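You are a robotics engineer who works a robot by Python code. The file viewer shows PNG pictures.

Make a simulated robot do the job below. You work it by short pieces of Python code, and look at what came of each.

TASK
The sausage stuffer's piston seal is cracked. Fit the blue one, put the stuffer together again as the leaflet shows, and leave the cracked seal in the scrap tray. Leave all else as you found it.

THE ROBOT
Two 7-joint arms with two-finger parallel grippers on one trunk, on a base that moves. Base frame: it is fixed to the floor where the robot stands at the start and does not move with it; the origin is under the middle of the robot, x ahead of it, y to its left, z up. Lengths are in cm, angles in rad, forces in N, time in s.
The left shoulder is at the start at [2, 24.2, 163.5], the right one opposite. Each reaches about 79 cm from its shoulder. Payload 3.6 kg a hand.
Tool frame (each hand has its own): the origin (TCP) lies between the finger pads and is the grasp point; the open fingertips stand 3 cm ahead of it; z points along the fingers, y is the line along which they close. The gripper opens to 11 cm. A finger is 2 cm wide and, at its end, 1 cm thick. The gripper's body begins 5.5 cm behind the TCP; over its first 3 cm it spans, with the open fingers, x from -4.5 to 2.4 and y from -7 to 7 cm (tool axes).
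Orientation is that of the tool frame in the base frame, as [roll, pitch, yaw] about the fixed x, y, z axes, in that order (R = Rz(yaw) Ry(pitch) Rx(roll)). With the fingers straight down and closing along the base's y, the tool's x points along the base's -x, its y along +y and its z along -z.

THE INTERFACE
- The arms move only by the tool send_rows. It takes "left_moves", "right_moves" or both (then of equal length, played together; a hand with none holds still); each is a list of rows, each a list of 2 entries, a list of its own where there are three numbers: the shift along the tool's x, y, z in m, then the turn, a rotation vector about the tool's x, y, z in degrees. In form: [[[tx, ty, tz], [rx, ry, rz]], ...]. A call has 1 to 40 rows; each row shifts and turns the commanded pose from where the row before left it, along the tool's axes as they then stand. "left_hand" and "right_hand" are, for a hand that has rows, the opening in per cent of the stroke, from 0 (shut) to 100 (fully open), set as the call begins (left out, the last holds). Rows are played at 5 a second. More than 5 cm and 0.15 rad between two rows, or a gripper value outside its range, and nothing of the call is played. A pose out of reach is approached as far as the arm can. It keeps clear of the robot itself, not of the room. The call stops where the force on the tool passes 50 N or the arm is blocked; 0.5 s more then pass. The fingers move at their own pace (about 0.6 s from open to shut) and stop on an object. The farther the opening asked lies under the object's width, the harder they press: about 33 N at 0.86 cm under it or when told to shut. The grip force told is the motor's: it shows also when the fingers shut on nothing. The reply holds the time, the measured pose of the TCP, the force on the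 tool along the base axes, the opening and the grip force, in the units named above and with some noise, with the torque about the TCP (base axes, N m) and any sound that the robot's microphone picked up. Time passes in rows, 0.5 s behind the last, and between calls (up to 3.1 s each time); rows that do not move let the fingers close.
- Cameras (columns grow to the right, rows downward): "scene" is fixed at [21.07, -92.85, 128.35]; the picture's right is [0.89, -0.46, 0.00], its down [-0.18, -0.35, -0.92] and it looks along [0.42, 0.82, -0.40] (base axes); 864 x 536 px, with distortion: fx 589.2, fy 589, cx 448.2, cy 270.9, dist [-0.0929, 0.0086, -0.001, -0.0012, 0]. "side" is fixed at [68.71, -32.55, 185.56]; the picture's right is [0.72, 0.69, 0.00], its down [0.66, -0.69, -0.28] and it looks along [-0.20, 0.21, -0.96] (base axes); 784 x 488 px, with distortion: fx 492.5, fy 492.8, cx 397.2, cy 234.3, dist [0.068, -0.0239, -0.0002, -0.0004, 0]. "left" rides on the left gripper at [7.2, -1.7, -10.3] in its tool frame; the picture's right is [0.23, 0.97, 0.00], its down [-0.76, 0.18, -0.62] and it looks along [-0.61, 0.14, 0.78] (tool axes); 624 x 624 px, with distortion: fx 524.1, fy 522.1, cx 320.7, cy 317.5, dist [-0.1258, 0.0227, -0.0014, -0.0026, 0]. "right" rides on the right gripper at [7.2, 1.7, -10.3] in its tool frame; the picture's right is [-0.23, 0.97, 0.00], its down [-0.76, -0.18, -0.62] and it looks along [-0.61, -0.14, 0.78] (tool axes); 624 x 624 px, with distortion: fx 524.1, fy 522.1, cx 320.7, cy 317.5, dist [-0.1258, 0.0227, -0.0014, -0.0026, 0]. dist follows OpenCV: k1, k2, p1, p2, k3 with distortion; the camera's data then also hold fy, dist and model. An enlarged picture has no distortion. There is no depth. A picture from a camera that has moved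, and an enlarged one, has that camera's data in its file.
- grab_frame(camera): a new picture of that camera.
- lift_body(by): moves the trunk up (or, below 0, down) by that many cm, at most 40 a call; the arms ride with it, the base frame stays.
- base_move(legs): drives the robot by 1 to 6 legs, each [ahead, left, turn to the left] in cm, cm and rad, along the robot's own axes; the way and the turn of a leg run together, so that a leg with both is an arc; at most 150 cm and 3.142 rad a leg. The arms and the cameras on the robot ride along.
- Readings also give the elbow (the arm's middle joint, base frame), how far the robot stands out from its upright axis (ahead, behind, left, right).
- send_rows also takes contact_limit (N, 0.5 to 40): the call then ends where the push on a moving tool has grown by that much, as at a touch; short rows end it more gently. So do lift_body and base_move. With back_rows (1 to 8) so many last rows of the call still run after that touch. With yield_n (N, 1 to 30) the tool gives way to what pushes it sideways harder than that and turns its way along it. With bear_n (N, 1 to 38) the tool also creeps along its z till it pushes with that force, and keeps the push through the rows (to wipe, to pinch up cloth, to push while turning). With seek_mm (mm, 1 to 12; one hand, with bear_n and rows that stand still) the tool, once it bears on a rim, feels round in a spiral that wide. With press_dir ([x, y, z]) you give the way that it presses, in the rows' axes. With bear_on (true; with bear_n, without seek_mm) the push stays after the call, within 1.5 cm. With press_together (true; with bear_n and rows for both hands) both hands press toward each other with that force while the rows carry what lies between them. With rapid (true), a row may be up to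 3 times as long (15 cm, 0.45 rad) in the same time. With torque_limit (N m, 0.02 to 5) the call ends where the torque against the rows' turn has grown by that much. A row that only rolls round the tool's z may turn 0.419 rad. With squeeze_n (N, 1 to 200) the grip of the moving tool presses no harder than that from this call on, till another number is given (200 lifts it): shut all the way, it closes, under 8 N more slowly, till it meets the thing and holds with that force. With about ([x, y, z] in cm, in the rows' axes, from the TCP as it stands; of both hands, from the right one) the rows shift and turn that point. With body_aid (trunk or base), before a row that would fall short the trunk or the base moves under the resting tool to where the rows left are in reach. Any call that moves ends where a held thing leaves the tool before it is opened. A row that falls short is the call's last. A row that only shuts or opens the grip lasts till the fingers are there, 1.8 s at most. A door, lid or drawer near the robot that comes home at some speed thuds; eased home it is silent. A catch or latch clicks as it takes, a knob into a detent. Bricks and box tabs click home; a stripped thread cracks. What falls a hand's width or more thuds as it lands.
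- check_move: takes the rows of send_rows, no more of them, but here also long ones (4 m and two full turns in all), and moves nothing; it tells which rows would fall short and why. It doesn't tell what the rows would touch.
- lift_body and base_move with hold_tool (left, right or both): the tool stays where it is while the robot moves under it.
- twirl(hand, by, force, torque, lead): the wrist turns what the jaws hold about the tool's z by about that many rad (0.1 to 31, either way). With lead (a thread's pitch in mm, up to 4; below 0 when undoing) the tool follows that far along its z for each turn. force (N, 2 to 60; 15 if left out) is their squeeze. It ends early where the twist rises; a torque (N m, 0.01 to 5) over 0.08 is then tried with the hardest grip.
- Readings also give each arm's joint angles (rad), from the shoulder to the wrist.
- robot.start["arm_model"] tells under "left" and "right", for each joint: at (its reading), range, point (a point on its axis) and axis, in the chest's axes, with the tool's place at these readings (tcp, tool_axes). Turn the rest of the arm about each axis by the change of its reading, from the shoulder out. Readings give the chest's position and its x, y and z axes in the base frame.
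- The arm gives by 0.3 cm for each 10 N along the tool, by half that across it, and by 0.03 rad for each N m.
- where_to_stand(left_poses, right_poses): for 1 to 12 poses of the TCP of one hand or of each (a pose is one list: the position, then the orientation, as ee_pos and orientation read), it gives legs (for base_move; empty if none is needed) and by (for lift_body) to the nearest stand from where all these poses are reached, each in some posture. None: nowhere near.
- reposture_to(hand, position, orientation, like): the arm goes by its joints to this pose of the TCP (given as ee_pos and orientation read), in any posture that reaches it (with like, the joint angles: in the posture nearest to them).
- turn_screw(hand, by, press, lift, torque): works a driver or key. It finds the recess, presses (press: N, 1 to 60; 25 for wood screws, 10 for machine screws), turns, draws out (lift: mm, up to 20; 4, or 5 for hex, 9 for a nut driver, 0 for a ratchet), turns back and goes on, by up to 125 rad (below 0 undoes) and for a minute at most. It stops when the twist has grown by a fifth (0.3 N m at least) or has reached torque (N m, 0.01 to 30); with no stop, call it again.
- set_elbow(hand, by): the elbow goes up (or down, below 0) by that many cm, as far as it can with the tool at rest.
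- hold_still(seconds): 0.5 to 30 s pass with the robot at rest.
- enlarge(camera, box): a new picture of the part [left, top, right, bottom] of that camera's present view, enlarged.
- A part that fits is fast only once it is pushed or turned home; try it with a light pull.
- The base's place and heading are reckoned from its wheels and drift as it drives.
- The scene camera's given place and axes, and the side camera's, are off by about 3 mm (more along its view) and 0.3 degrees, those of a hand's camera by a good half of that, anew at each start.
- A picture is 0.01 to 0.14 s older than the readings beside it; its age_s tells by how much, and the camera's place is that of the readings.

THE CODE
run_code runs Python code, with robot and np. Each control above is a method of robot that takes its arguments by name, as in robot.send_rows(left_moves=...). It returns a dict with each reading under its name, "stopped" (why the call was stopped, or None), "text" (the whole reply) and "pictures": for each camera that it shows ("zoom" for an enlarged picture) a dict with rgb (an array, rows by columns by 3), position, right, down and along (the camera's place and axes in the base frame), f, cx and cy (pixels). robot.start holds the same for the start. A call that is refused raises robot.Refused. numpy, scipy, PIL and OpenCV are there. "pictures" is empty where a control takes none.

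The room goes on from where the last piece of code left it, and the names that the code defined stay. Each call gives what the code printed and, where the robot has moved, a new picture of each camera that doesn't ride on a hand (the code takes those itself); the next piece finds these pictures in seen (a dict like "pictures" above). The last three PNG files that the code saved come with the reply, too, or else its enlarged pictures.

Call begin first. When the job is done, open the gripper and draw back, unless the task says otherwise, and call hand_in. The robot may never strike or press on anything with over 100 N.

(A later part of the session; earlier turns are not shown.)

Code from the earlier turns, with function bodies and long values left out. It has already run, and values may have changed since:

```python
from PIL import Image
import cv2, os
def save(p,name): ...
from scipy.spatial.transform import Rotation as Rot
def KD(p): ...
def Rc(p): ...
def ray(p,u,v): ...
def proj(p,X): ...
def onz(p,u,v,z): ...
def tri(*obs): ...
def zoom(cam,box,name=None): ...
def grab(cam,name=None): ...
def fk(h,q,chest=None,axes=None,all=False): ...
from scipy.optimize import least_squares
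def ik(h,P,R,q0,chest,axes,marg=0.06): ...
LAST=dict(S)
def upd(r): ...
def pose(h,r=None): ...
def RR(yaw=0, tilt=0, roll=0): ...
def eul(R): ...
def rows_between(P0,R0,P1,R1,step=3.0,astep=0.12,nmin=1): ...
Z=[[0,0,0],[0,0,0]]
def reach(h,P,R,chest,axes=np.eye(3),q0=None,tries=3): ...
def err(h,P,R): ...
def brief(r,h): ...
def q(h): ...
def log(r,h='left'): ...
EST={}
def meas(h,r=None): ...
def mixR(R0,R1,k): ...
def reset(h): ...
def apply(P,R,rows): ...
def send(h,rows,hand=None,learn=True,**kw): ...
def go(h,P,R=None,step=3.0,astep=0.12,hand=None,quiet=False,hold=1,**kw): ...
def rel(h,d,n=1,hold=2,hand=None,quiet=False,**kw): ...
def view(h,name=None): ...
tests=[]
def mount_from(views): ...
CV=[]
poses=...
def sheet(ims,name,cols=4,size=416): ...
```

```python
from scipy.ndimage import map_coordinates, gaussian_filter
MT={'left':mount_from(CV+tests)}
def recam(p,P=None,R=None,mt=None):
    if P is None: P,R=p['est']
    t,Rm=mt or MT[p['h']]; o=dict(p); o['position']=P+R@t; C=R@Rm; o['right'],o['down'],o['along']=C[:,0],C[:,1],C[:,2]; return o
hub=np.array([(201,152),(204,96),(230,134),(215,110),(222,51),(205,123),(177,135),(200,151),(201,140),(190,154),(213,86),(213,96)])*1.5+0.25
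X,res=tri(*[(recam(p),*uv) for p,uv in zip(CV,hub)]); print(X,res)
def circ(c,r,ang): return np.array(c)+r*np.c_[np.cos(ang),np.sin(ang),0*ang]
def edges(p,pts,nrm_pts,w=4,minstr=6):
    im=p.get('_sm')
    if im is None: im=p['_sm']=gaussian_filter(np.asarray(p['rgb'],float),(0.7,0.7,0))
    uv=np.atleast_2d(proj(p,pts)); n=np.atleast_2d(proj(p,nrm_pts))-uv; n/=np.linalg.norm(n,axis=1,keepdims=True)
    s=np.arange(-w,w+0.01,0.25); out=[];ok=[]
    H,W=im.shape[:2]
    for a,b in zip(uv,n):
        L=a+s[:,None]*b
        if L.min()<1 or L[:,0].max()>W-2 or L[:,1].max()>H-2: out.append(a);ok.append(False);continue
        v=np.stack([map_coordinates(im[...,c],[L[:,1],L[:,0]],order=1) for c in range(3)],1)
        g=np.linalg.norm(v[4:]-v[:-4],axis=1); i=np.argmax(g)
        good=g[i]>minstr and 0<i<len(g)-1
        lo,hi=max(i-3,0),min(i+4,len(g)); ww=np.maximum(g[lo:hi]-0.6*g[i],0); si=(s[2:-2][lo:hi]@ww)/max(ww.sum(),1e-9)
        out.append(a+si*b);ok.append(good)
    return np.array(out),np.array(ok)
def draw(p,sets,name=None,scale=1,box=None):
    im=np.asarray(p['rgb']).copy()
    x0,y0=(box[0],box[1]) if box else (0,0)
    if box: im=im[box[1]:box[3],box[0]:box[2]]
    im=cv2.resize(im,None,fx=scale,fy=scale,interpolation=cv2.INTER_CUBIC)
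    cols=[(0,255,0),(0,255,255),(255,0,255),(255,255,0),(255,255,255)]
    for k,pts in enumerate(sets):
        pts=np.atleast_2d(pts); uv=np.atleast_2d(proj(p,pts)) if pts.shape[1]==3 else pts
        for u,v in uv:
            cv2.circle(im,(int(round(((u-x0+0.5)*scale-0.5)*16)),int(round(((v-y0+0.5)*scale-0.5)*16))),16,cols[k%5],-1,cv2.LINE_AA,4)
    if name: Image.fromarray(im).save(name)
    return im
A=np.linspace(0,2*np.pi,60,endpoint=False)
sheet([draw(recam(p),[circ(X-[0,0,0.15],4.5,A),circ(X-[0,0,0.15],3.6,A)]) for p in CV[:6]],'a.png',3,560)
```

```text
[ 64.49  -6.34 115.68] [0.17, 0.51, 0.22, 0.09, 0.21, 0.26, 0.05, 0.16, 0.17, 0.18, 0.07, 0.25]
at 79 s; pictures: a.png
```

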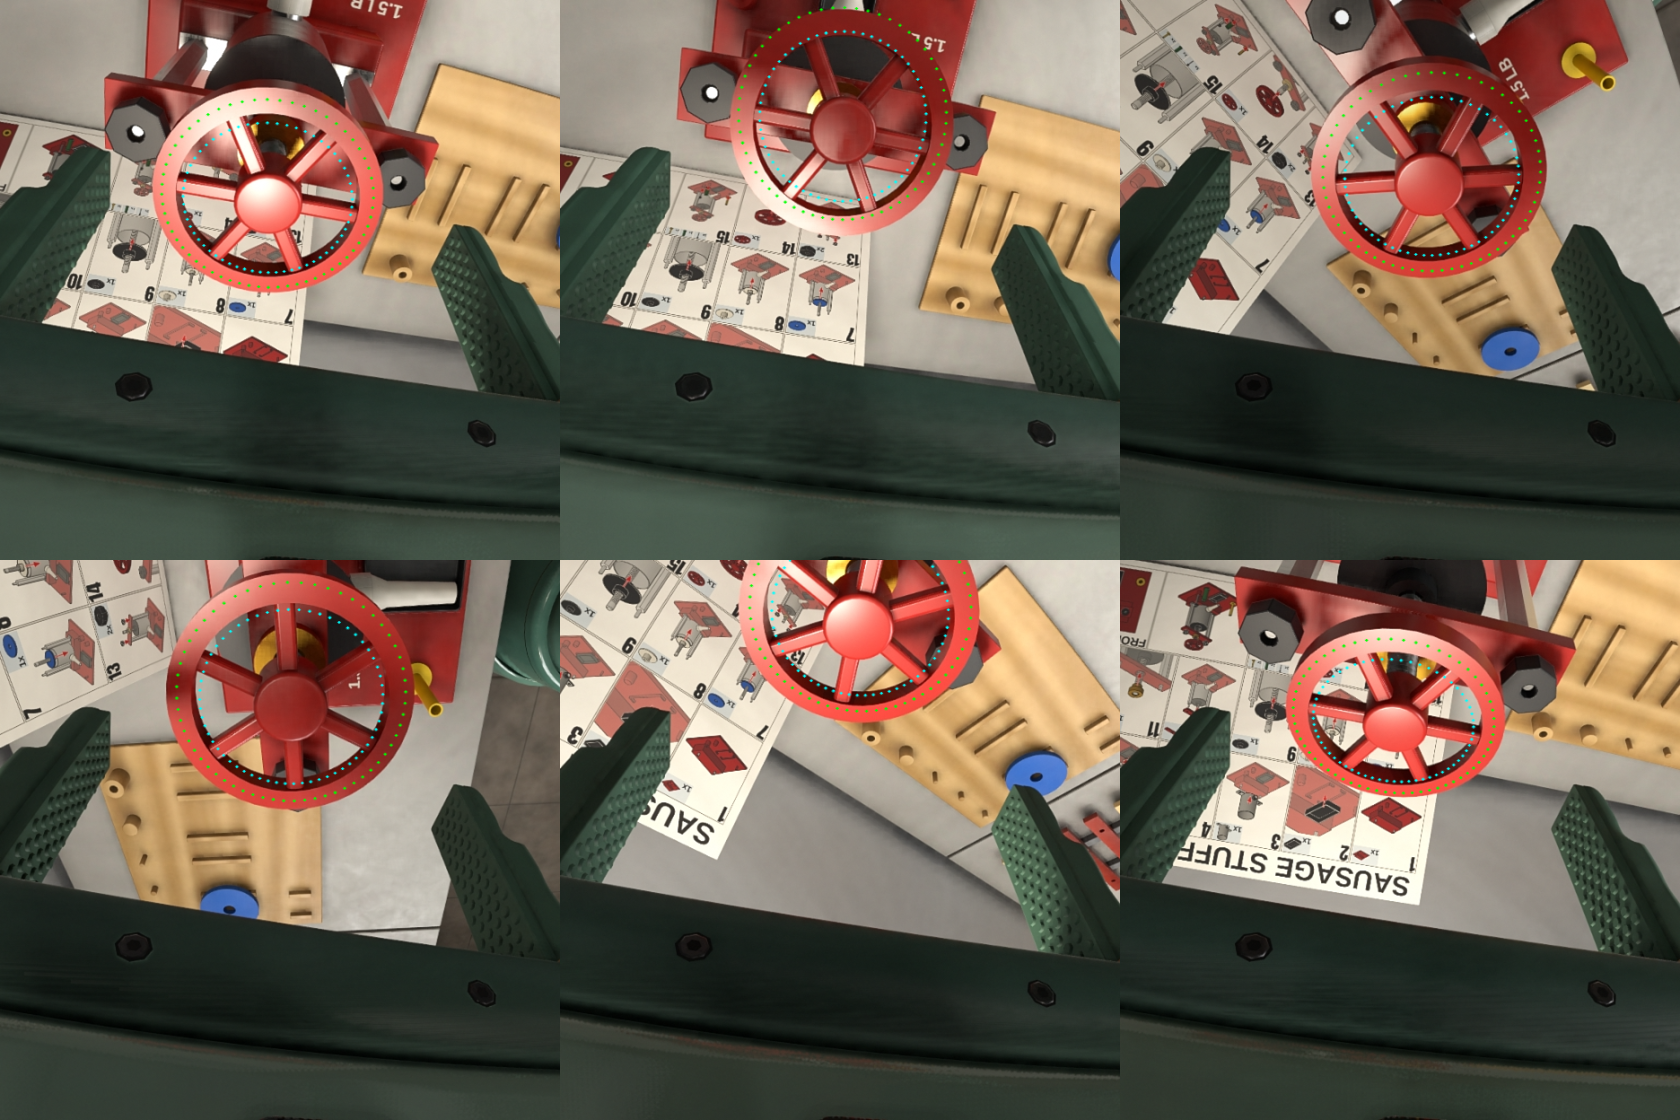

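```python
t0,Rm0=MT['left']
for p in CV:
    P,R=p['est']; Rcam=Rc(p)@Rm0.T; Pcam=p['position']-R@t0
    f=lambda r: np.degrees(Rot.from_matrix(r@R.T).as_rotvec())
    print(p['tool'][0]-P,Pcam-P,p['fk'][0]-P,'|',f(p['tool'][1]),f(Rcam),f(p['fk'][1]))
```

```text
[ 0.11 -0.14  0.02] [ 0.18 -0.06  0.06] [0.08 0.02 0.15] | [ 0.08 -0.1   0.35] [ 0.14 -0.17  0.31] [ 0.1  -0.16  0.29]
[-0.24 -0.11  0.11] [-0.22 -0.12  0.14] [-0.28 -0.09  0.26] | [-0.18 -0.18  0.29] [-0.17 -0.24  0.24] [-0.24 -0.23  0.23]
[-0.01  0.05  0.02] [-0.06 -0.02  0.12] [0.01 0.   0.11] | [ 0.01 -0.13  0.18] [ 0.07 -0.16 -0.03] [ 0.12 -0.21 -0.08]
[0.13 0.   0.05] [ 0.15 -0.08 -0.07] [0.04 0.01 0.05] | [ 0.31 -0.05  0.41] [ 0.26 -0.06  0.24] [ 0.39 -0.16  0.35]
[ 0.08 -0.13 -0.06] [ 0.04 -0.07  0.04] [-0.02 -0.09  0.03] | [0.02 0.12 0.07] [-0.05  0.18  0.06] [0.   0.13 0.1 ]
[ 0.02 -0.15 -0.04] [ 0.1  -0.2  -0.03] [-0.1  -0.19  0.18] | [ 0.03 -0.04  0.26] [ 0.06 -0.22  0.2 ] [ 0.05 -0.26  0.19]
[ 0.07 -0.06  0.01] [ 0.03 -0.06  0.01] [-0.05 -0.1   0.02] | [ 0.02 -0.1   0.1 ] [ 0.07 -0.11 -0.03] [ 0.09 -0.09  0.07]
[ 0.06 -0.02  0.06] [ 0.11  0.03 -0.04] [ 0.09  0.01 -0.07] | [-0.   -0.08 -0.04] [ 0.08 -0.11 -0.06] [ 0.05 -0.14 -0.07]
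[ 0.2  -0.14 -0.09] [ 0.25 -0.16 -0.12] [ 0.14  0.1  -0.03] | [ 0.21 -0.16  0.03] [ 0.3  -0.23  0.04] [ 0.28 -0.23  0.06]
[-0.13  0.01  0.02] [ 0.06 -0.02  0.  ] [-0.09  0.04 -0.03] | [ 0.13 -0.27  0.16] [ 0.25 -0.18  0.1 ] [ 0.24 -0.14  0.08]
[-0.05 -0.03 -0.06] [-0.08  0.03 -0.01] [-0.12 -0.   -0.01] | [ 0.1  -0.02  0.18] [ 0.1  -0.02  0.19] [ 0.09 -0.1   0.15]
[-0.02  0.13  0.04] [-0.02  0.17  0.03] [-0.14  0.16  0.1 ] | [ 0.1  -0.15  0.18] [ 0.08 -0.17  0.15] [ 0.02 -0.2   0.2 ]
at 79 s; pictures: none, as the robot has not moved
```

```python
NOM={'left':(t0.copy(),Rm0.copy())}
M=np.diag([1,-1,1.]); Rr=M@Rm0@np.diag([-1,1,1.]); NOM['right']=(M@t0,Rr); MT['right']=NOM['right']
FKOFF={'left':np.array([-0.04,0.03,0.06]),'right':np.zeros(3)}
def fuse(p):
    h=p['h']; t,Rm=NOM[h]; Rcam=p['_C0']@Rm.T if '_C0' in p else Rc(p)@Rm.T
    R=Rot.from_matrix(np.array([p['tool'][1],Rcam,p['fk'][1]])).mean().as_matrix()
    Pcam=p.get('_p0',p['position'])-R@t
    return (p['tool'][0]+Pcam+p['fk'][0]-FKOFF[h])/3,R
for p in CV: p['est']=fuse(p)
X,res=tri(*[(recam(p),*uv) for p,uv in zip(CV,hub)]); print(X,res)
# SIFT tracks
def gmask(p):
    im=np.asarray(p['rgb']).astype(int); m=np.ones((624,624),np.uint8)*255
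    cv2.fillPoly(m,[np.array([(0,340),(624,435),(624,624),(0,624)]),np.array([(0,205),(90,155),(130,160),(130,240),(60,370),(0,370)]),np.array([(475,300),(500,243),(535,245),(624,350),(624,450),(525,445)])],0)
    return m
sift=cv2.SIFT_create(contrastThreshold=0.02)
KP=[]
for p in CV:
    g=cv2.cvtColor(np.asarray(p['rgb']),cv2.COLOR_RGB2GRAY); k,d=sift.detectAndCompute(g,gmask(p)); KP.append((np.array([x.pt for x in k])-0.25,d))
bf=cv2.BFMatcher(); M2=[]
def rays(p,uv):
    K,D=KD(p); n=cv2.undistortPointsIter(np.array(uv,float)[:,None],K,D,None,None,(3,30,1e-9))[:,0]; n=np.c_[n,np.ones(len(n))]; return n/np.linalg.norm(n,axis=1,keepdims=True)
for i in range(12):
    for j in range(i+1,12):
        ms=[a for a,b in bf.knnMatch(KP[i][1],KP[j][1],k=2) if a.distance<0.7*b.distance]
        if not ms: continue
        a=rays(CV[i],KP[i][0][[m.queryIdx for m in ms]]);b=rays(CV[j],KP[j][0][[m.trainIdx for m in ms]])
        pi,pj=recam(CV[i]),recam(CV[j]); da,db=a@Rc(pi).T,b@Rc(pj).T; bl=pj['position']-pi['position']
        n=np.cross(bl,da);n/=np.linalg.norm(n,axis=1,keepdims=True); e=np.abs((n*db).sum(1))*524
        ok=e<8
        if ok.sum()>=5: M2.append((i,j,a[ok],b[ok]))
print(len(M2),sum(len(m[2]) for m in M2))
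def unpack(x):
    mt=(t0+x[:3],Rm0@Rot.from_rotvec(x[3:6]).as_matrix()); cams=[]
    for k,p in enumerate(CV):
        d=x[10+6*k:16+6*k]; cams.append(recam(p,p['est'][0]+d[:3],Rot.from_rotvec(d[3:]).as_matrix()@p['est'][1],mt))
    return mt,x[6:9],x[9],cams
x=np.zeros(10+72); x[6:9]=X+[0,0,-0.1]; x[9]=4.8
for it,w in enumerate((8,4,2.5,2.5)):
    mt,c,rad,cams=unpack(x); EP=[]
    for k,p in enumerate(cams):
        a0=np.arctan2(*(c-p['position'])[[1,0]]); an=a0+np.linspace(-1.75,1.75,50)
        if it==0:
            pass
        e,ok=edges(p,circ(c,rad,an),circ(c,rad+0.1,an),w=w,minstr=15); EP.append(rays(p,e[ok]))
    def f(x):
        mt,c,rad,cams=unpack(x); out=[x[:3]/0.2,x[3:6]/0.004]
        d=x[10:].reshape(-1,6); out+=[d[:,:3].ravel()/0.045,d[:,3:].ravel()/0.0008]
        rob=lambda e: np.sign(e)*np.sqrt(np.log1p(e*e))
        for k,p in enumerate(cams):
            D=EP[k]@Rc(p).T; s=(c[2]-p['position'][2])/D[:,2]; Q=p['position']+D*s[:,None]
            out.append(rob((np.linalg.norm(Q[:,:2]-c[:2],axis=1)-rad)/0.02)*0.7)
        for i,j,a,b in M2:
            da,db=a@Rc(cams[i]).T,b@Rc(cams[j]).T; bl=cams[j]['position']-cams[i]['position']
            n=np.cross(bl,da);n/=np.linalg.norm(n,axis=1,keepdims=True); out.append(rob((n*db).sum(1)*524/0.5)*0.5)
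        return np.concatenate(out)
    s=least_squares(f,x,x_scale=np.r_[[.1]*3,[.002]*3,[.1]*4,np.tile([.05]*3+[.001]*3,12)],max_nfev=15); x=s.x
    print(it,s.cost,x[:3],np.degrees(x[3:6]),x[6:10])
print(x[10:].reshape(-1,6)*[1,1,1,57,57,57])
C=np.linalg.inv(s.jac.T@s.jac); print(np.sqrt(np.diag(C))[:10]*[1,1,1,57,57,57,1,1,1,1])
mt,c,rad,cams=unpack(x)
sheet([draw(p,[circ(c,rad,A)]) for p in cams[:12:2]],'a.png',3,560)
```

```text
[ 64.56  -6.36 115.64] [0.14, 0.46, 0.15, 0.17, 0.13, 0.18, 0.09, 0.11, 0.07, 0.25, 0.17, 0.12]
54 3541
0 305.6620977292796 [0.15 0.04 0.04] [0.11 0.14 0.11] [ 64.54  -6.27 115.23   4.97]
1 295.3485218901588 [0.16 0.04 0.04] [0.11 0.14 0.11] [ 64.54  -6.28 115.22   4.97]
2 272.4275818255762 [0.16 0.04 0.04] [0.11 0.14 0.11] [ 64.54  -6.28 115.22   4.97]
3 272.2610653788943 [0.16 0.04 0.04] [0.11 0.14 0.11] [ 64.54  -6.28 115.22   4.97]
[[-0.   -0.02 -0.02 -0.04  0.05  0.  ]
 [-0.03  0.04 -0.04  0.04  0.03  0.  ]
 [ 0.04  0.01  0.02 -0.02  0.   -0.02]
 [ 0.01 -0.    0.04  0.03 -0.04  0.02]
 [-0.02  0.   -0.03  0.01  0.02 -0.04]
 [-0.    0.03  0.04  0.01 -0.03  0.04]
 [ 0.03  0.02 -0.05  0.03  0.    0.  ]
 [-0.03 -0.02  0.03 -0.05 -0.04  0.01]
 [-0.05  0.    0.03  0.02  0.01 -0.  ]
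 [ 0.06 -0.02  0.   -0.   -0.01  0.  ]
 [ 0.04 -0.01 -0.01 -0.02  0.   -0.01]
 [-0.03 -0.03  0.   -0.02  0.01 -0.  ]]
[0.06 0.02 0.12 0.04 0.06 0.07 0.02 0.02 0.1  0.03]
at 79 s; pictures: a.png
```

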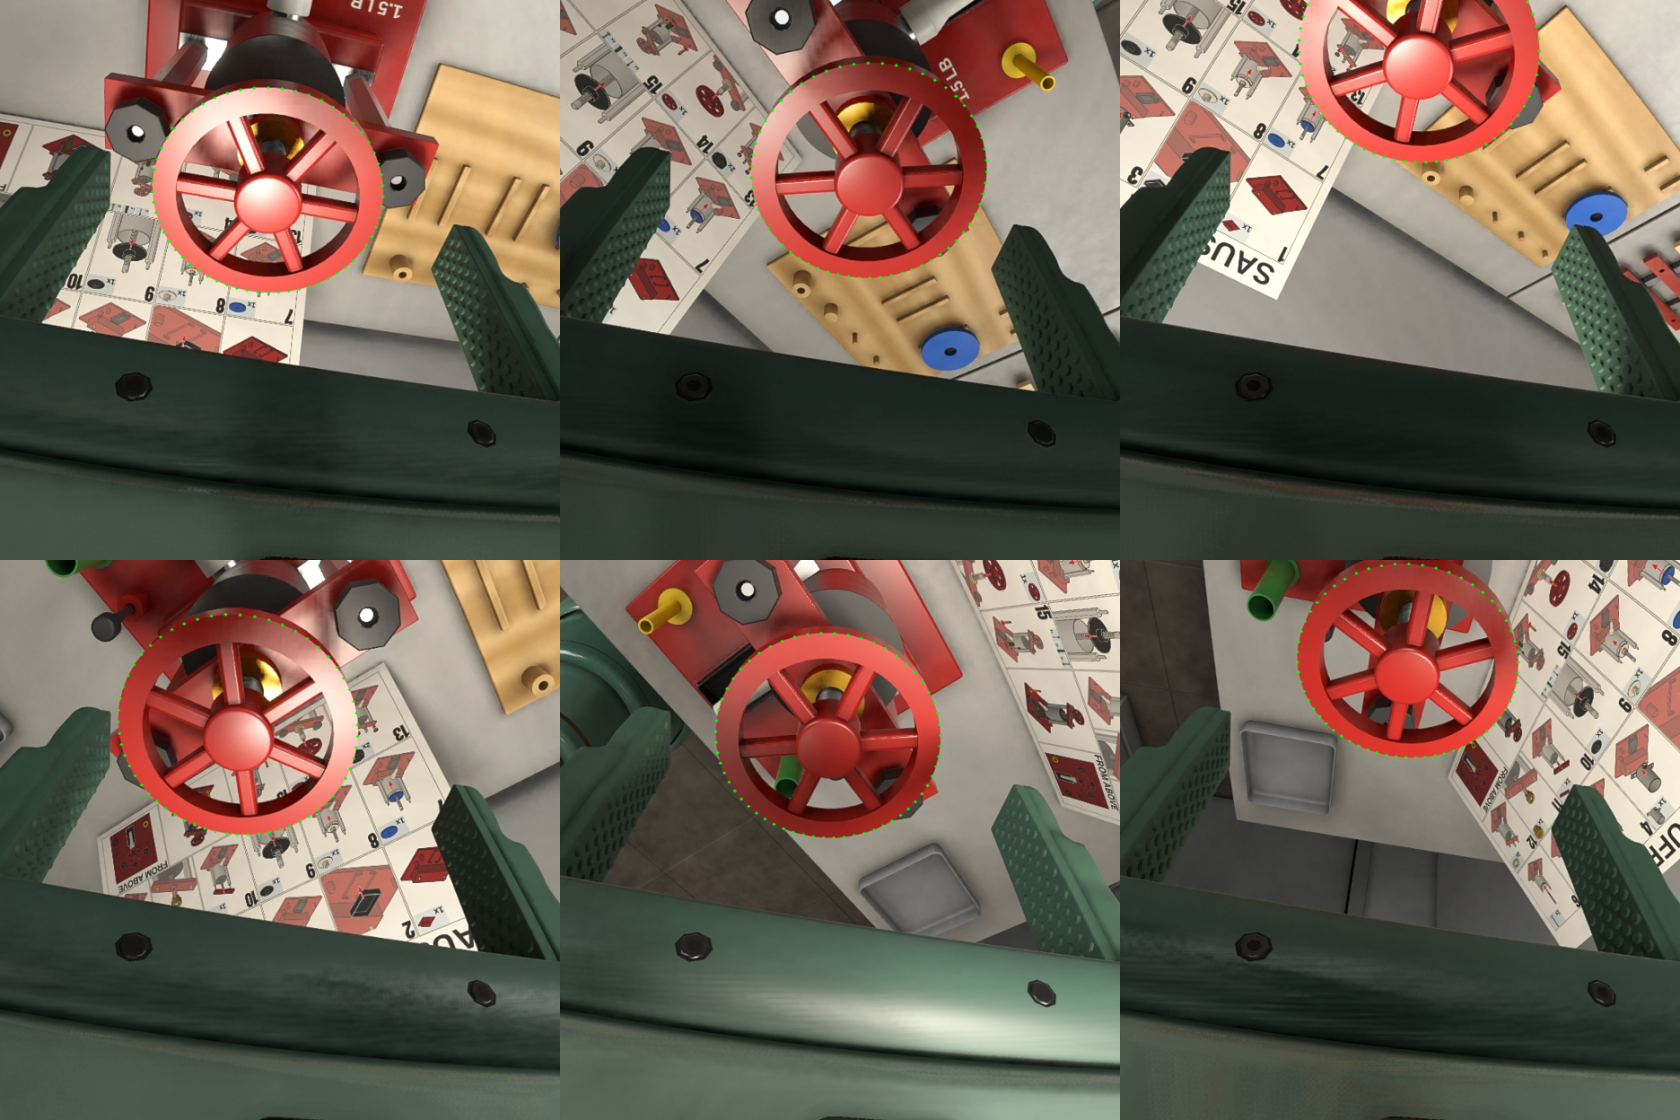

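```python
MT['left']=mt; CAM=cams; WHEEL=c.copy()
def view(h,name=None,box=None):
    p=zoom(h,box,name) if box is not None else grab(h,name)
    p['_p0']=np.array(p['position']);p['_C0']=Rc(p); p['tool']=pose(h); p['fk']=meas(h)[2:]; p['h']=h; p['est']=fuse(p); return recam(p)
def act(h): return view(h)['est']
def crops(items,name,half=50,scale=4,cols=4):
    ims=[]
    for p,X,sets in items:
        u,v=proj(p,X); H,W=p['rgb'].shape[:2]; x0=int(np.clip(u-half,0,W-2*half));y0=int(np.clip(v-half,0,H-2*half))
        ims.append(draw(p,sets,None,scale,(x0,y0,x0+2*half,y0+2*half)))
    while len(ims)%cols: ims.append(np.zeros_like(ims[0]))
    Image.fromarray(np.vstack([np.hstack(ims[i:i+cols]) for i in range(0,len(ims),cols)])).save(name)
k=1.5
kR=[(0,101,97),(1,527-416,67),(2,996-832,12),(5,527-416,470-416),(9,706-416,968-832),(11,1370-1248,917-832)]
kL=[(0,297,135),(5,719-416,511-416),(6,1104-832,457-416),(7,1470-1248,424-416),(8,139,854-832),(9,510-416,931-832),(11,1555-1248,890-832)]
KR,res=tri(*[(CAM[i],u*k+.25,v*k+.25) for i,u,v in kR]);print(KR,res)
KL,res=tri(*[(CAM[i],u*k+.25,v*k+.25) for i,u,v in kL]);print(KL,res)
def octa(c,R,ph,n=5):
    vs=circ(c,R,ph+np.arange(9)*np.pi/4); pts=[];nr=[]
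    for a,b in zip(vs[:-1],vs[1:]):
        m=(a+b)/2-c;m/=np.linalg.norm(m)
        for t in np.linspace(0.2,0.8,n): pts.append(a+(b-a)*t);nr.append(m)
    return np.array(pts),np.array(nr)
crops([(CAM[i],KR,[circ(KR,1.5,A),KR]) for i,u,v in kR]+[(CAM[i],KL,[circ(KL,1.5,A),KL]) for i,u,v in kL[:6]],'a.png')
```

```text
[ 64.72 -13.29 109.99] [0.03, 0.06, 0.02, 0.06, 0.1, 0.08]
[ 64.3    0.71 110.06] [0.16, 0.03, 0.05, 0.04, 0.07, 0.03, 0.03]
at 79 s; pictures: a.png
```

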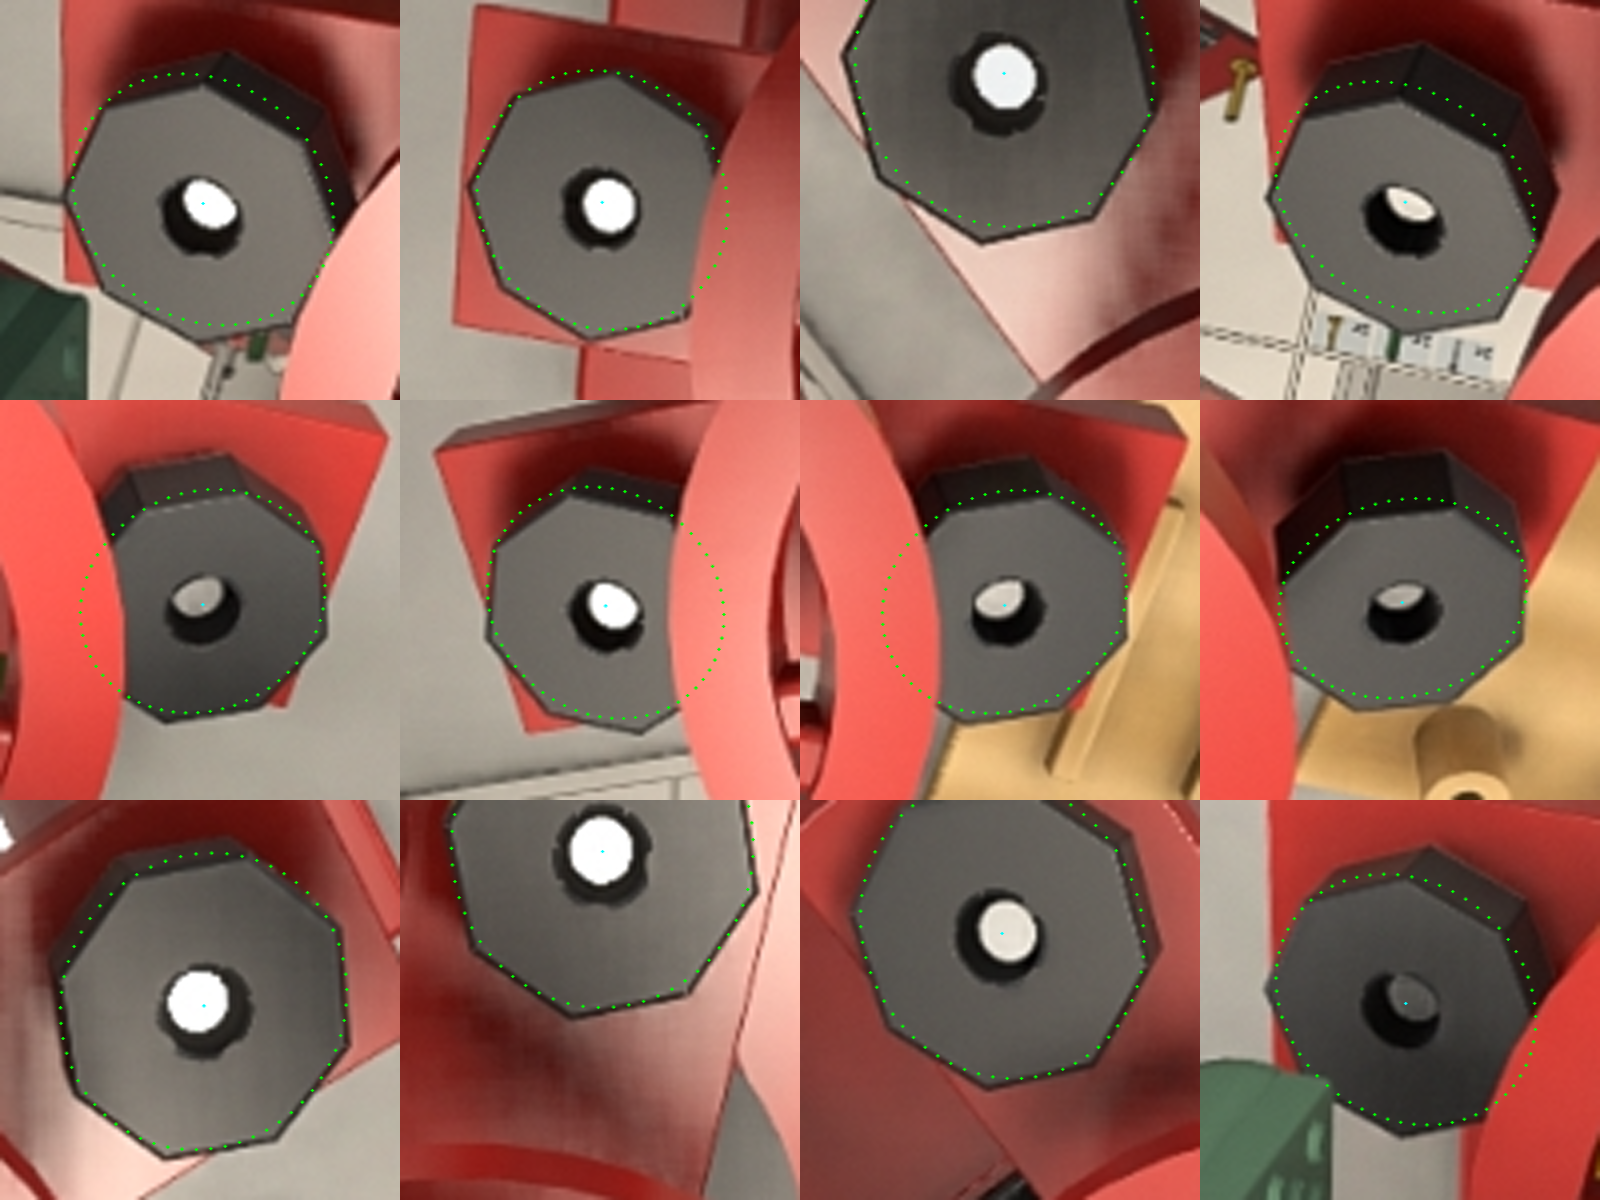

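```python
def fit_oct(cams,c,R=1.55,ph=None,zfix=None):
    best=None
    for ph0 in ([ph] if ph is not None else np.radians(np.arange(0,45,5))):
        x=np.r_[c,R,ph0]
        for w in (3,2,1.5):
            obs=[]
            for p in cams:
                pts,nr=octa(x[:3],x[3],x[4]); far=(nr*(pts-p['position'])).sum(1)>0
                e,ok=edges(p,pts,pts+0.05*nr,w=w*p['f']/524,minstr=8); ok&=far
                obs.append((p,rays(p,e[ok])@Rc(p).T,np.repeat(np.arange(8),5)[ok]) if ok.any() else None)
            def f(y):
                o=[]
                for ob in obs:
                    if ob is None: continue
                    p,D,idx=ob; Q=p['position']+D*((y[2]-p['position'][2])/D[:,2])[:,None]
                    an=y[4]+(idx+0.5)*np.pi/4; o.append((Q[:,0]-y[0])*np.cos(an)+(Q[:,1]-y[1])*np.sin(an)-y[3]*np.cos(np.pi/8))
                if zfix is not None: o.append([(y[2]-zfix[0])*5,(y[3]-zfix[1])*5])
                return np.concatenate(o)
            s=least_squares(f,x,loss='cauchy',f_scale=0.02); x=s.x
        sc_=(np.abs(s.fun)<0.025).sum()
        if best is None or sc_>best[0]: best=(sc_,x,len(s.fun))
    return best
bR=fit_oct([CAM[i] for i,u,v in kR],KR+[0,0,0.25]);print(bR,np.degrees(bR[1][4]))
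bL=fit_oct([CAM[i] for i,u,v in kL],KL+[0,0,0.2]);print(bL,np.degrees(bL[1][4]))
YAW=1.72
def SF(dx,dy,z):
    a=np.radians(YAW); return np.array([64.52+dx*np.cos(a)-dy*np.sin(a),-6.285+dx*np.sin(a)+dy*np.cos(a),z])
cs=[SF(sx*2,sy*9,108.25) for sx in(-1,1) for sy in(-1,1)]
its=[(CAM[i],cs[j],[np.array(cs),octa(bR[1][:3],bR[1][3],bR[1][4])[0],octa(bL[1][:3],bL[1][3],bL[1][4])[0]]) for i,j in [(0,0),(1,0),(5,0),(11,0),(0,1),(5,1),(6,1),(11,1),(9,2),(9,3),(8,3),(1,2)]]
crops(its,'a.png')
```

```text
(np.int64(114), array([ 64.78, -13.25, 110.3 ,   1.6 ,   0.03]), 117) 1.8706006224504068
(np.int64(127), array([ 64.3 ,   0.68, 110.31,   1.6 ,   0.03]), 129) 1.8911241653693072
at 79 s; pictures: a.png
```

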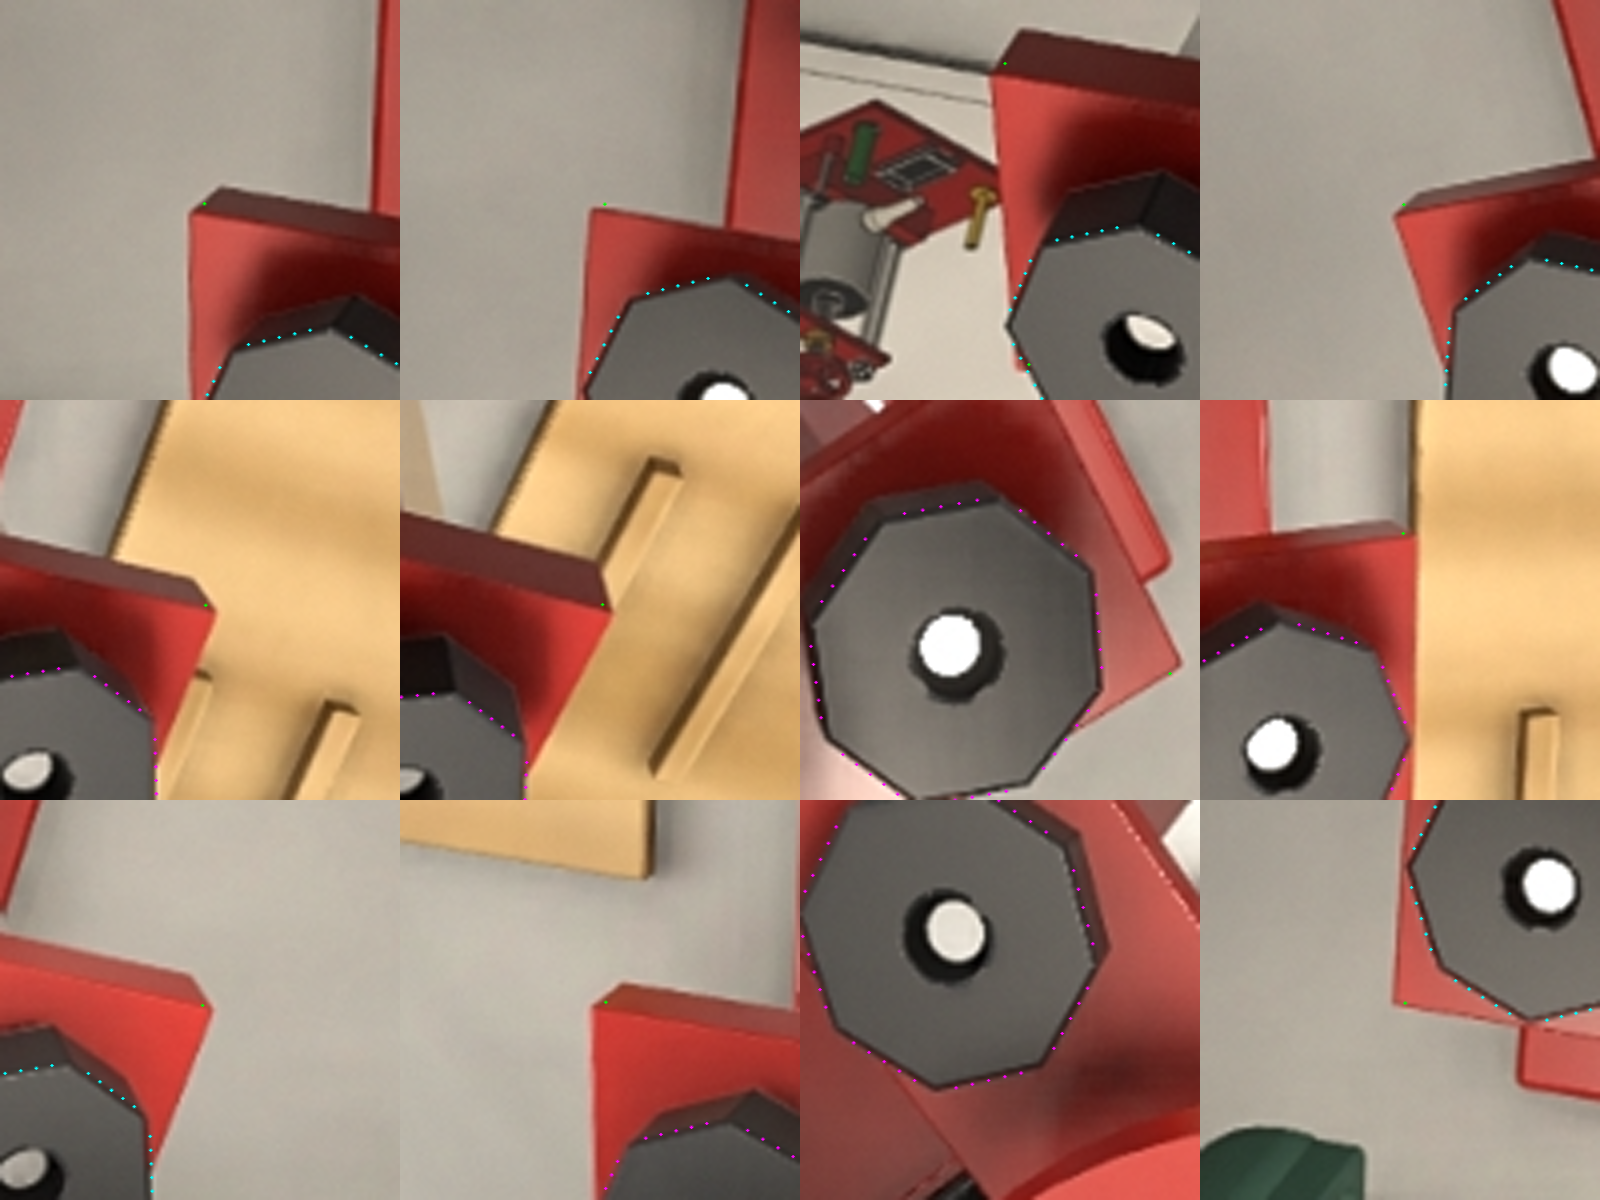

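```python
YAW=1.88
def fine(h,P,R=None,tol=0.06,atol=0.15,it=3,quiet=False,axes=(1,1,1),**kw):
    for k in range(it+1):
        Pa,Ra=act(h); e=(np.array(P,float)-Pa)*axes; a=Rot.from_matrix(R@Ra.T).as_rotvec() if R is not None else np.zeros(3)
        if (np.linalg.norm(e)<tol and np.degrees(np.linalg.norm(a))<atol) or k==it: break
        if np.linalg.norm(e)>1.2 or np.linalg.norm(a)>0.06: print('FAR OFF'); break
        g=1.0 if k==0 else 0.7
        if np.degrees(np.linalg.norm(a))<atol: a=a*0
        E=EST[h]; r=go(h,E['P']+g*e,Rot.from_rotvec(g*a).as_matrix()@E['R'],quiet=True,learn=False,**kw)
        if r['stopped']: break
    if not quiet: print('fine',h,'at',Pa,'err',e,np.degrees(a),'n',k)
    return Pa,Ra
W0=np.array([64.53,-6.28,0])
go('left',W0+[0,0,119.3],RR(0)); fine('left',W0+[0,0,119.3],RR(0)); q('left')
p=view('left'); draw(p,[circ(WHEEL,5,A)],'a.png',1.5)
zoom('scene',[385,40,515,170],'b.png')
```

```text
L t=80 P=[ 64.66  -6.3  119.3 ] ang=[ 0.09 -0.4  -0.15] F=[0.2 0.6 0.3] T=[ 0.03 -0.05  0.  ] w=11.02 gf=0.0 stop=None
fine left at [ 64.49  -6.28 119.31] err [ 0.04  0.   -0.01] [-0.1   0.28  0.12] n 3
left [ 1.88 -0.04 -1.84  1.28  2.41 -1.67  1.76] elbow [53.19, 19.87, 142.6] chest [20.81, -0.06, 135.09] ["left joints allow a turn about the tool's z of: [5.411, -1.571]"]
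at 81 s; pictures: scene, side, a.png, b.png
```

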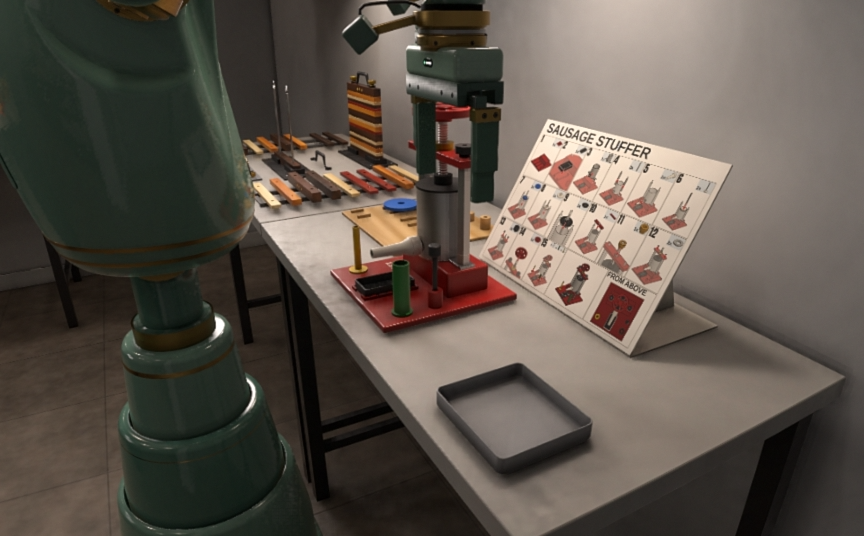

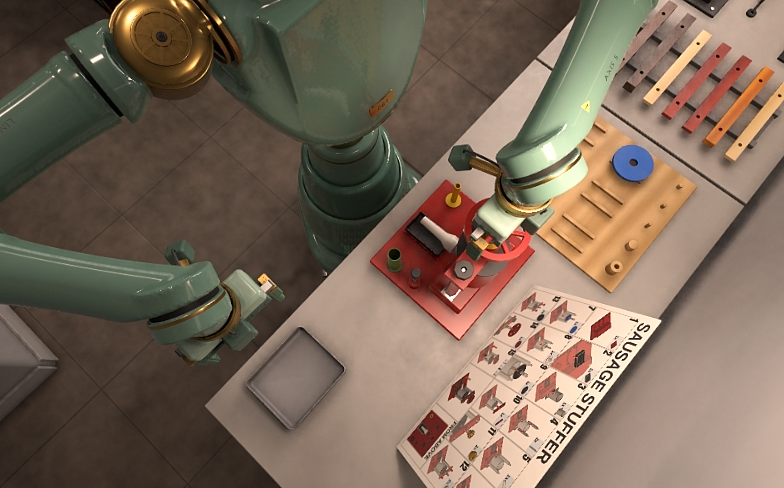

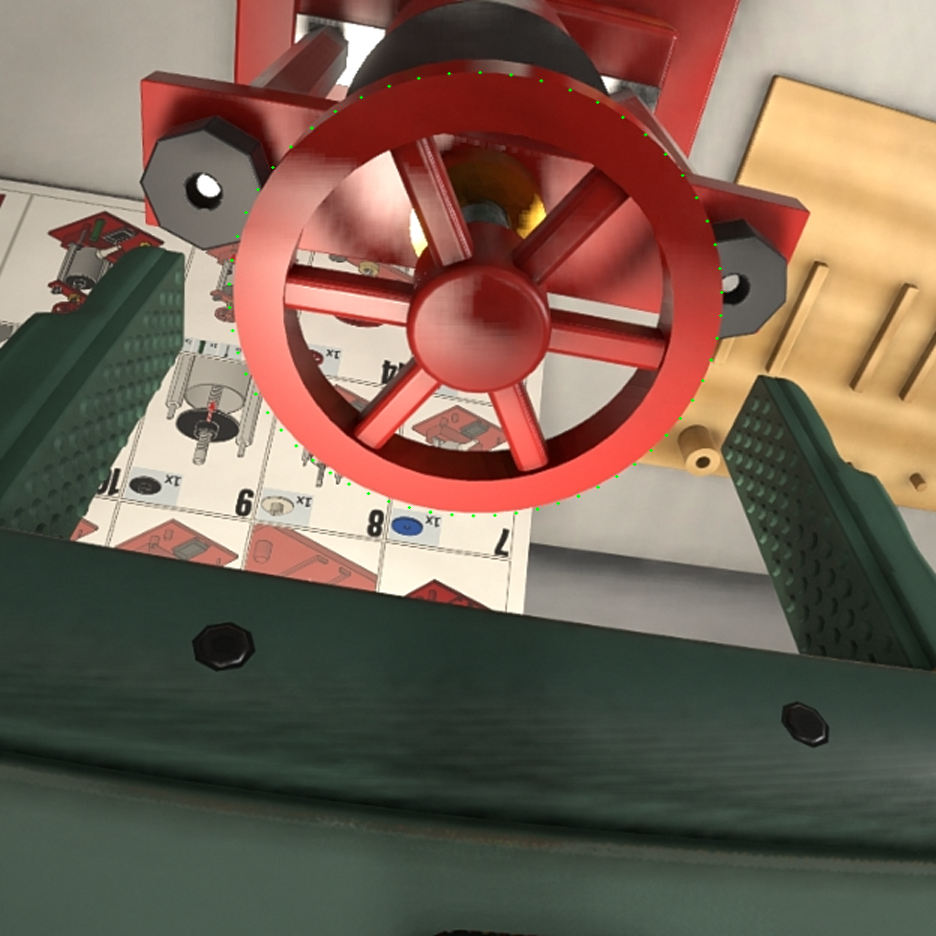

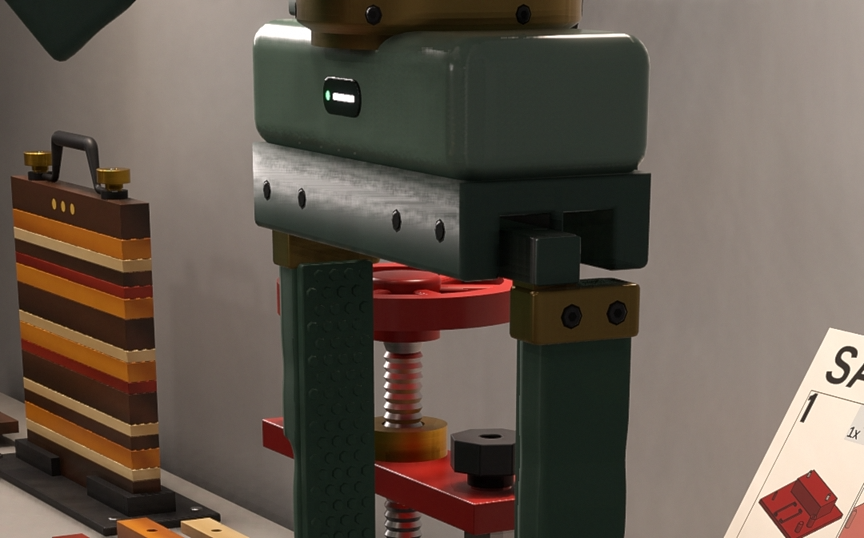

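```python
go('right',[35,-40,120],RR(0)); q('right')
rel('left',[0,0,-2.7],n=4,contact_limit=5)
fine('left',W0+[0,0,116.6],RR(0),atol=0.3)
p=view('left'); draw(p,[circ(WHEEL,5,A)],'a.png',1.5)
zs=zoom('scene',[385,70,515,170],'b.png')
```

```text
est jump [ 5.28 -0.8  -1.36]
R t=83 P=[ 40.28 -40.8  118.64] ang=[ 0.03  0.11 -0.21] F=[-0.4  0.5 -0.4] T=[0. 0. 0.] w=11.0 gf=0.0 stop=None
    right hand out of reach, approached as far as the arm can: row 4 (row 4: joint 4 at its end (1 is at the shoulder); short by 2.8 cm and 0.0 rad)
right [ 1.11  1.97 -1.06  2.51  2.25 -1.73  1.11] elbow [14.58, -54.05, 140.94] chest [20.86, -0.08, 135.09] ["right joints allow a turn about the tool's z of: [2.443, -4.363]"]
L t=85 P=[ 64.31  -6.31 116.77] ang=[ 0.15 -0.4  -0.15] F=[-0.08 -0.19 -0.25] T=[ 0.01  0.   -0.02] w=11.02 gf=0.2 stop=None
fine left at [ 64.38  -6.39 116.65] err [ 0.15  0.11 -0.05] [-0.14  0.35  0.16] n 3
at 86 s; pictures: scene, side, a.png, b.png
```

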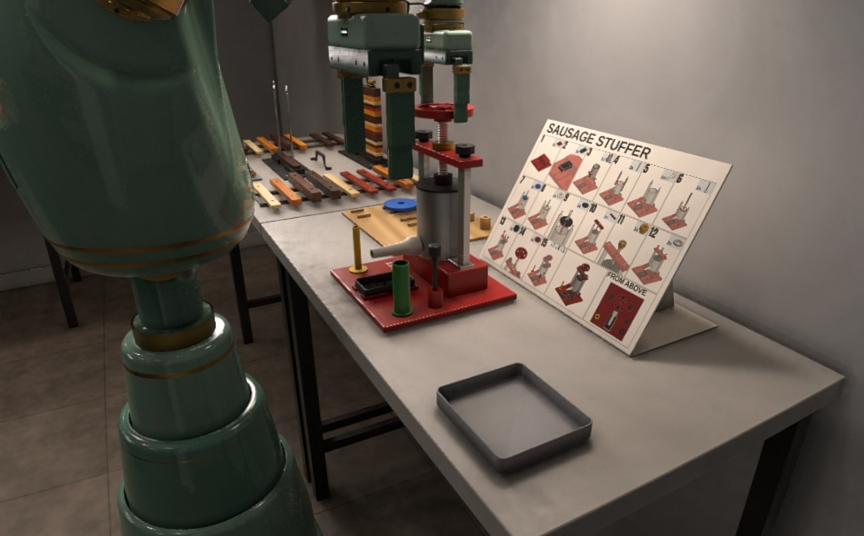

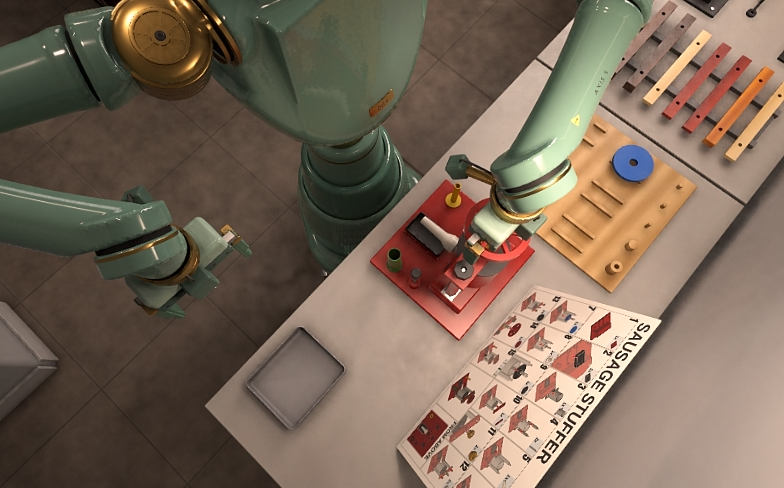

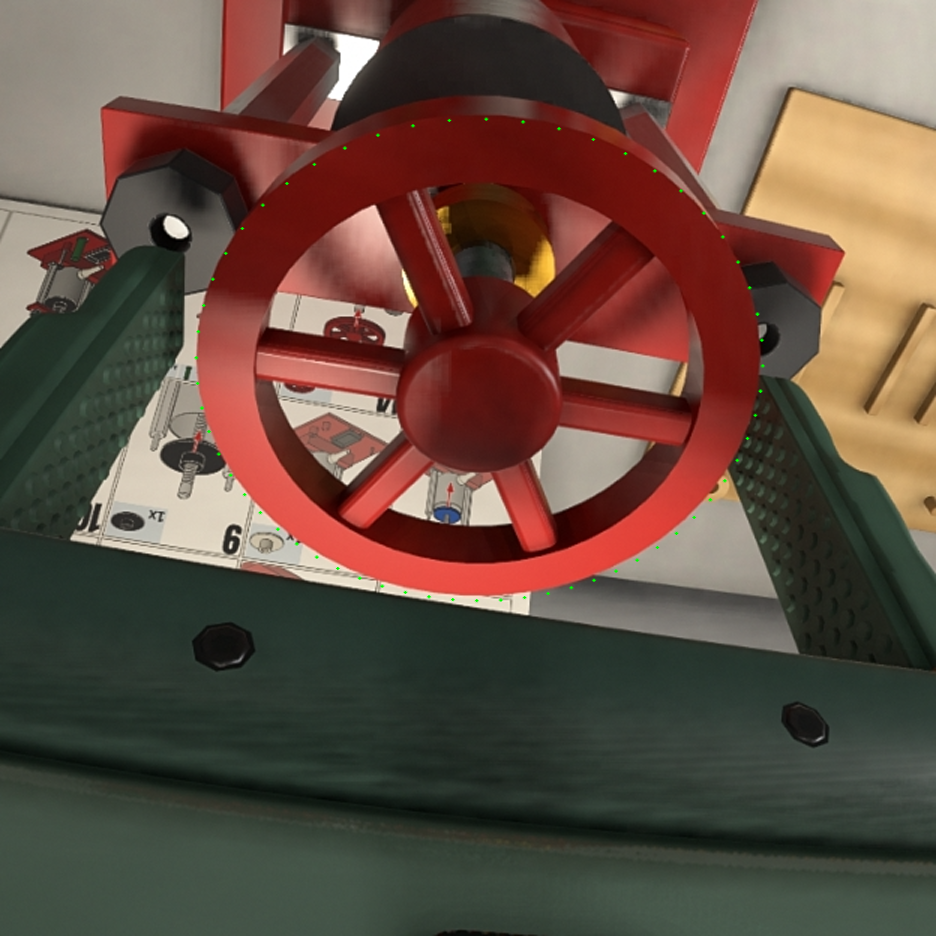

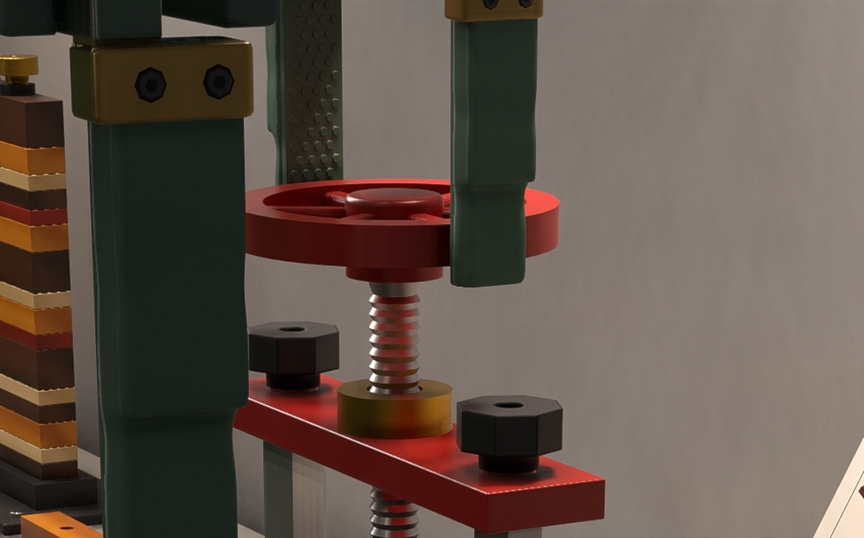

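```python
go('right',[25,-55,108],RR(0)); q('right')
def fit_circle(ps,c,r,free='xy',arc=(-1.75,1.75),ws=(5,3,2),minstr=10,n=50,show=True):
    # arc is measured from the far side of the circle as seen from each camera
    if isinstance(ps,dict): ps=[ps]
    x=np.r_[np.array(c,float),r]; idx=['xyzr'.index(ch) for ch in free]
    for w in ws:
        obs=[]
        for p in ps:
            a0=np.arctan2(*(x[:3]-p['position'])[[1,0]]); an=a0+np.linspace(*arc,n)
            e,ok=edges(p,circ(x[:3],x[3],an),circ(x[:3],x[3]+0.05,an),w=w*max(1,p['f']/524*0.7),minstr=minstr)
            if ok.any(): obs.append((p,rays(p,e[ok])@Rc(p).T))
        def f(y):
            z=x.copy();z[idx]=y;o=[]
            for p,D in obs:
                Q=p['position']+D*((z[2]-p['position'][2])/D[:,2])[:,None]; o.append(np.linalg.norm(Q[:,:2]-z[:2],axis=1)-z[3])
            return np.concatenate(o)
        s=least_squares(f,x[idx],loss='cauchy',f_scale=0.015); x[idx]=s.x
    if show: print('circle',x,'inl',(np.abs(s.fun)<0.02).sum(),'/',len(s.fun))
    return x
def intool(p,X): P,R=p['est']; return R.T@(np.array(X)-P)
p=view('left'); x=fit_circle(p,WHEEL,5.0,'xyz',arc=(-3.1,3.1),n=90); print(intool(p,x[:3]),p['est'][0])
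x=fit_circle(p,WHEEL,5.0,'xyz'); print(intool(p,x[:3]))
draw(p,[circ(x[:3],5,A)],'a.png',1.5)
```

```text
R t=88 P=[ 24.99 -55.02 107.74] ang=[0.49 0.29 0.26] F=[-0.7  0.6 -0.2] T=[0.   0.04 0.  ] w=11.0 gf=0.1 stop=None
right [ 1.44  2.48 -1.84  2.22  1.86 -1.41  0.14] elbow [0.24, -45.69, 137.6] chest [20.91, -0.13, 134.73] ["right joints allow a turn about the tool's z of: [2.967, -3.142]"]
circle [ 64.62  -6.25 115.08   5.  ] inl 74 / 75
[-0.08  0.09  1.53] [ 64.54  -6.36 116.61]
circle [ 64.61  -6.26 115.08   5.  ] inl 43 / 45
[-0.08  0.09  1.53]
at 88 s; pictures: scene, side, a.png
```

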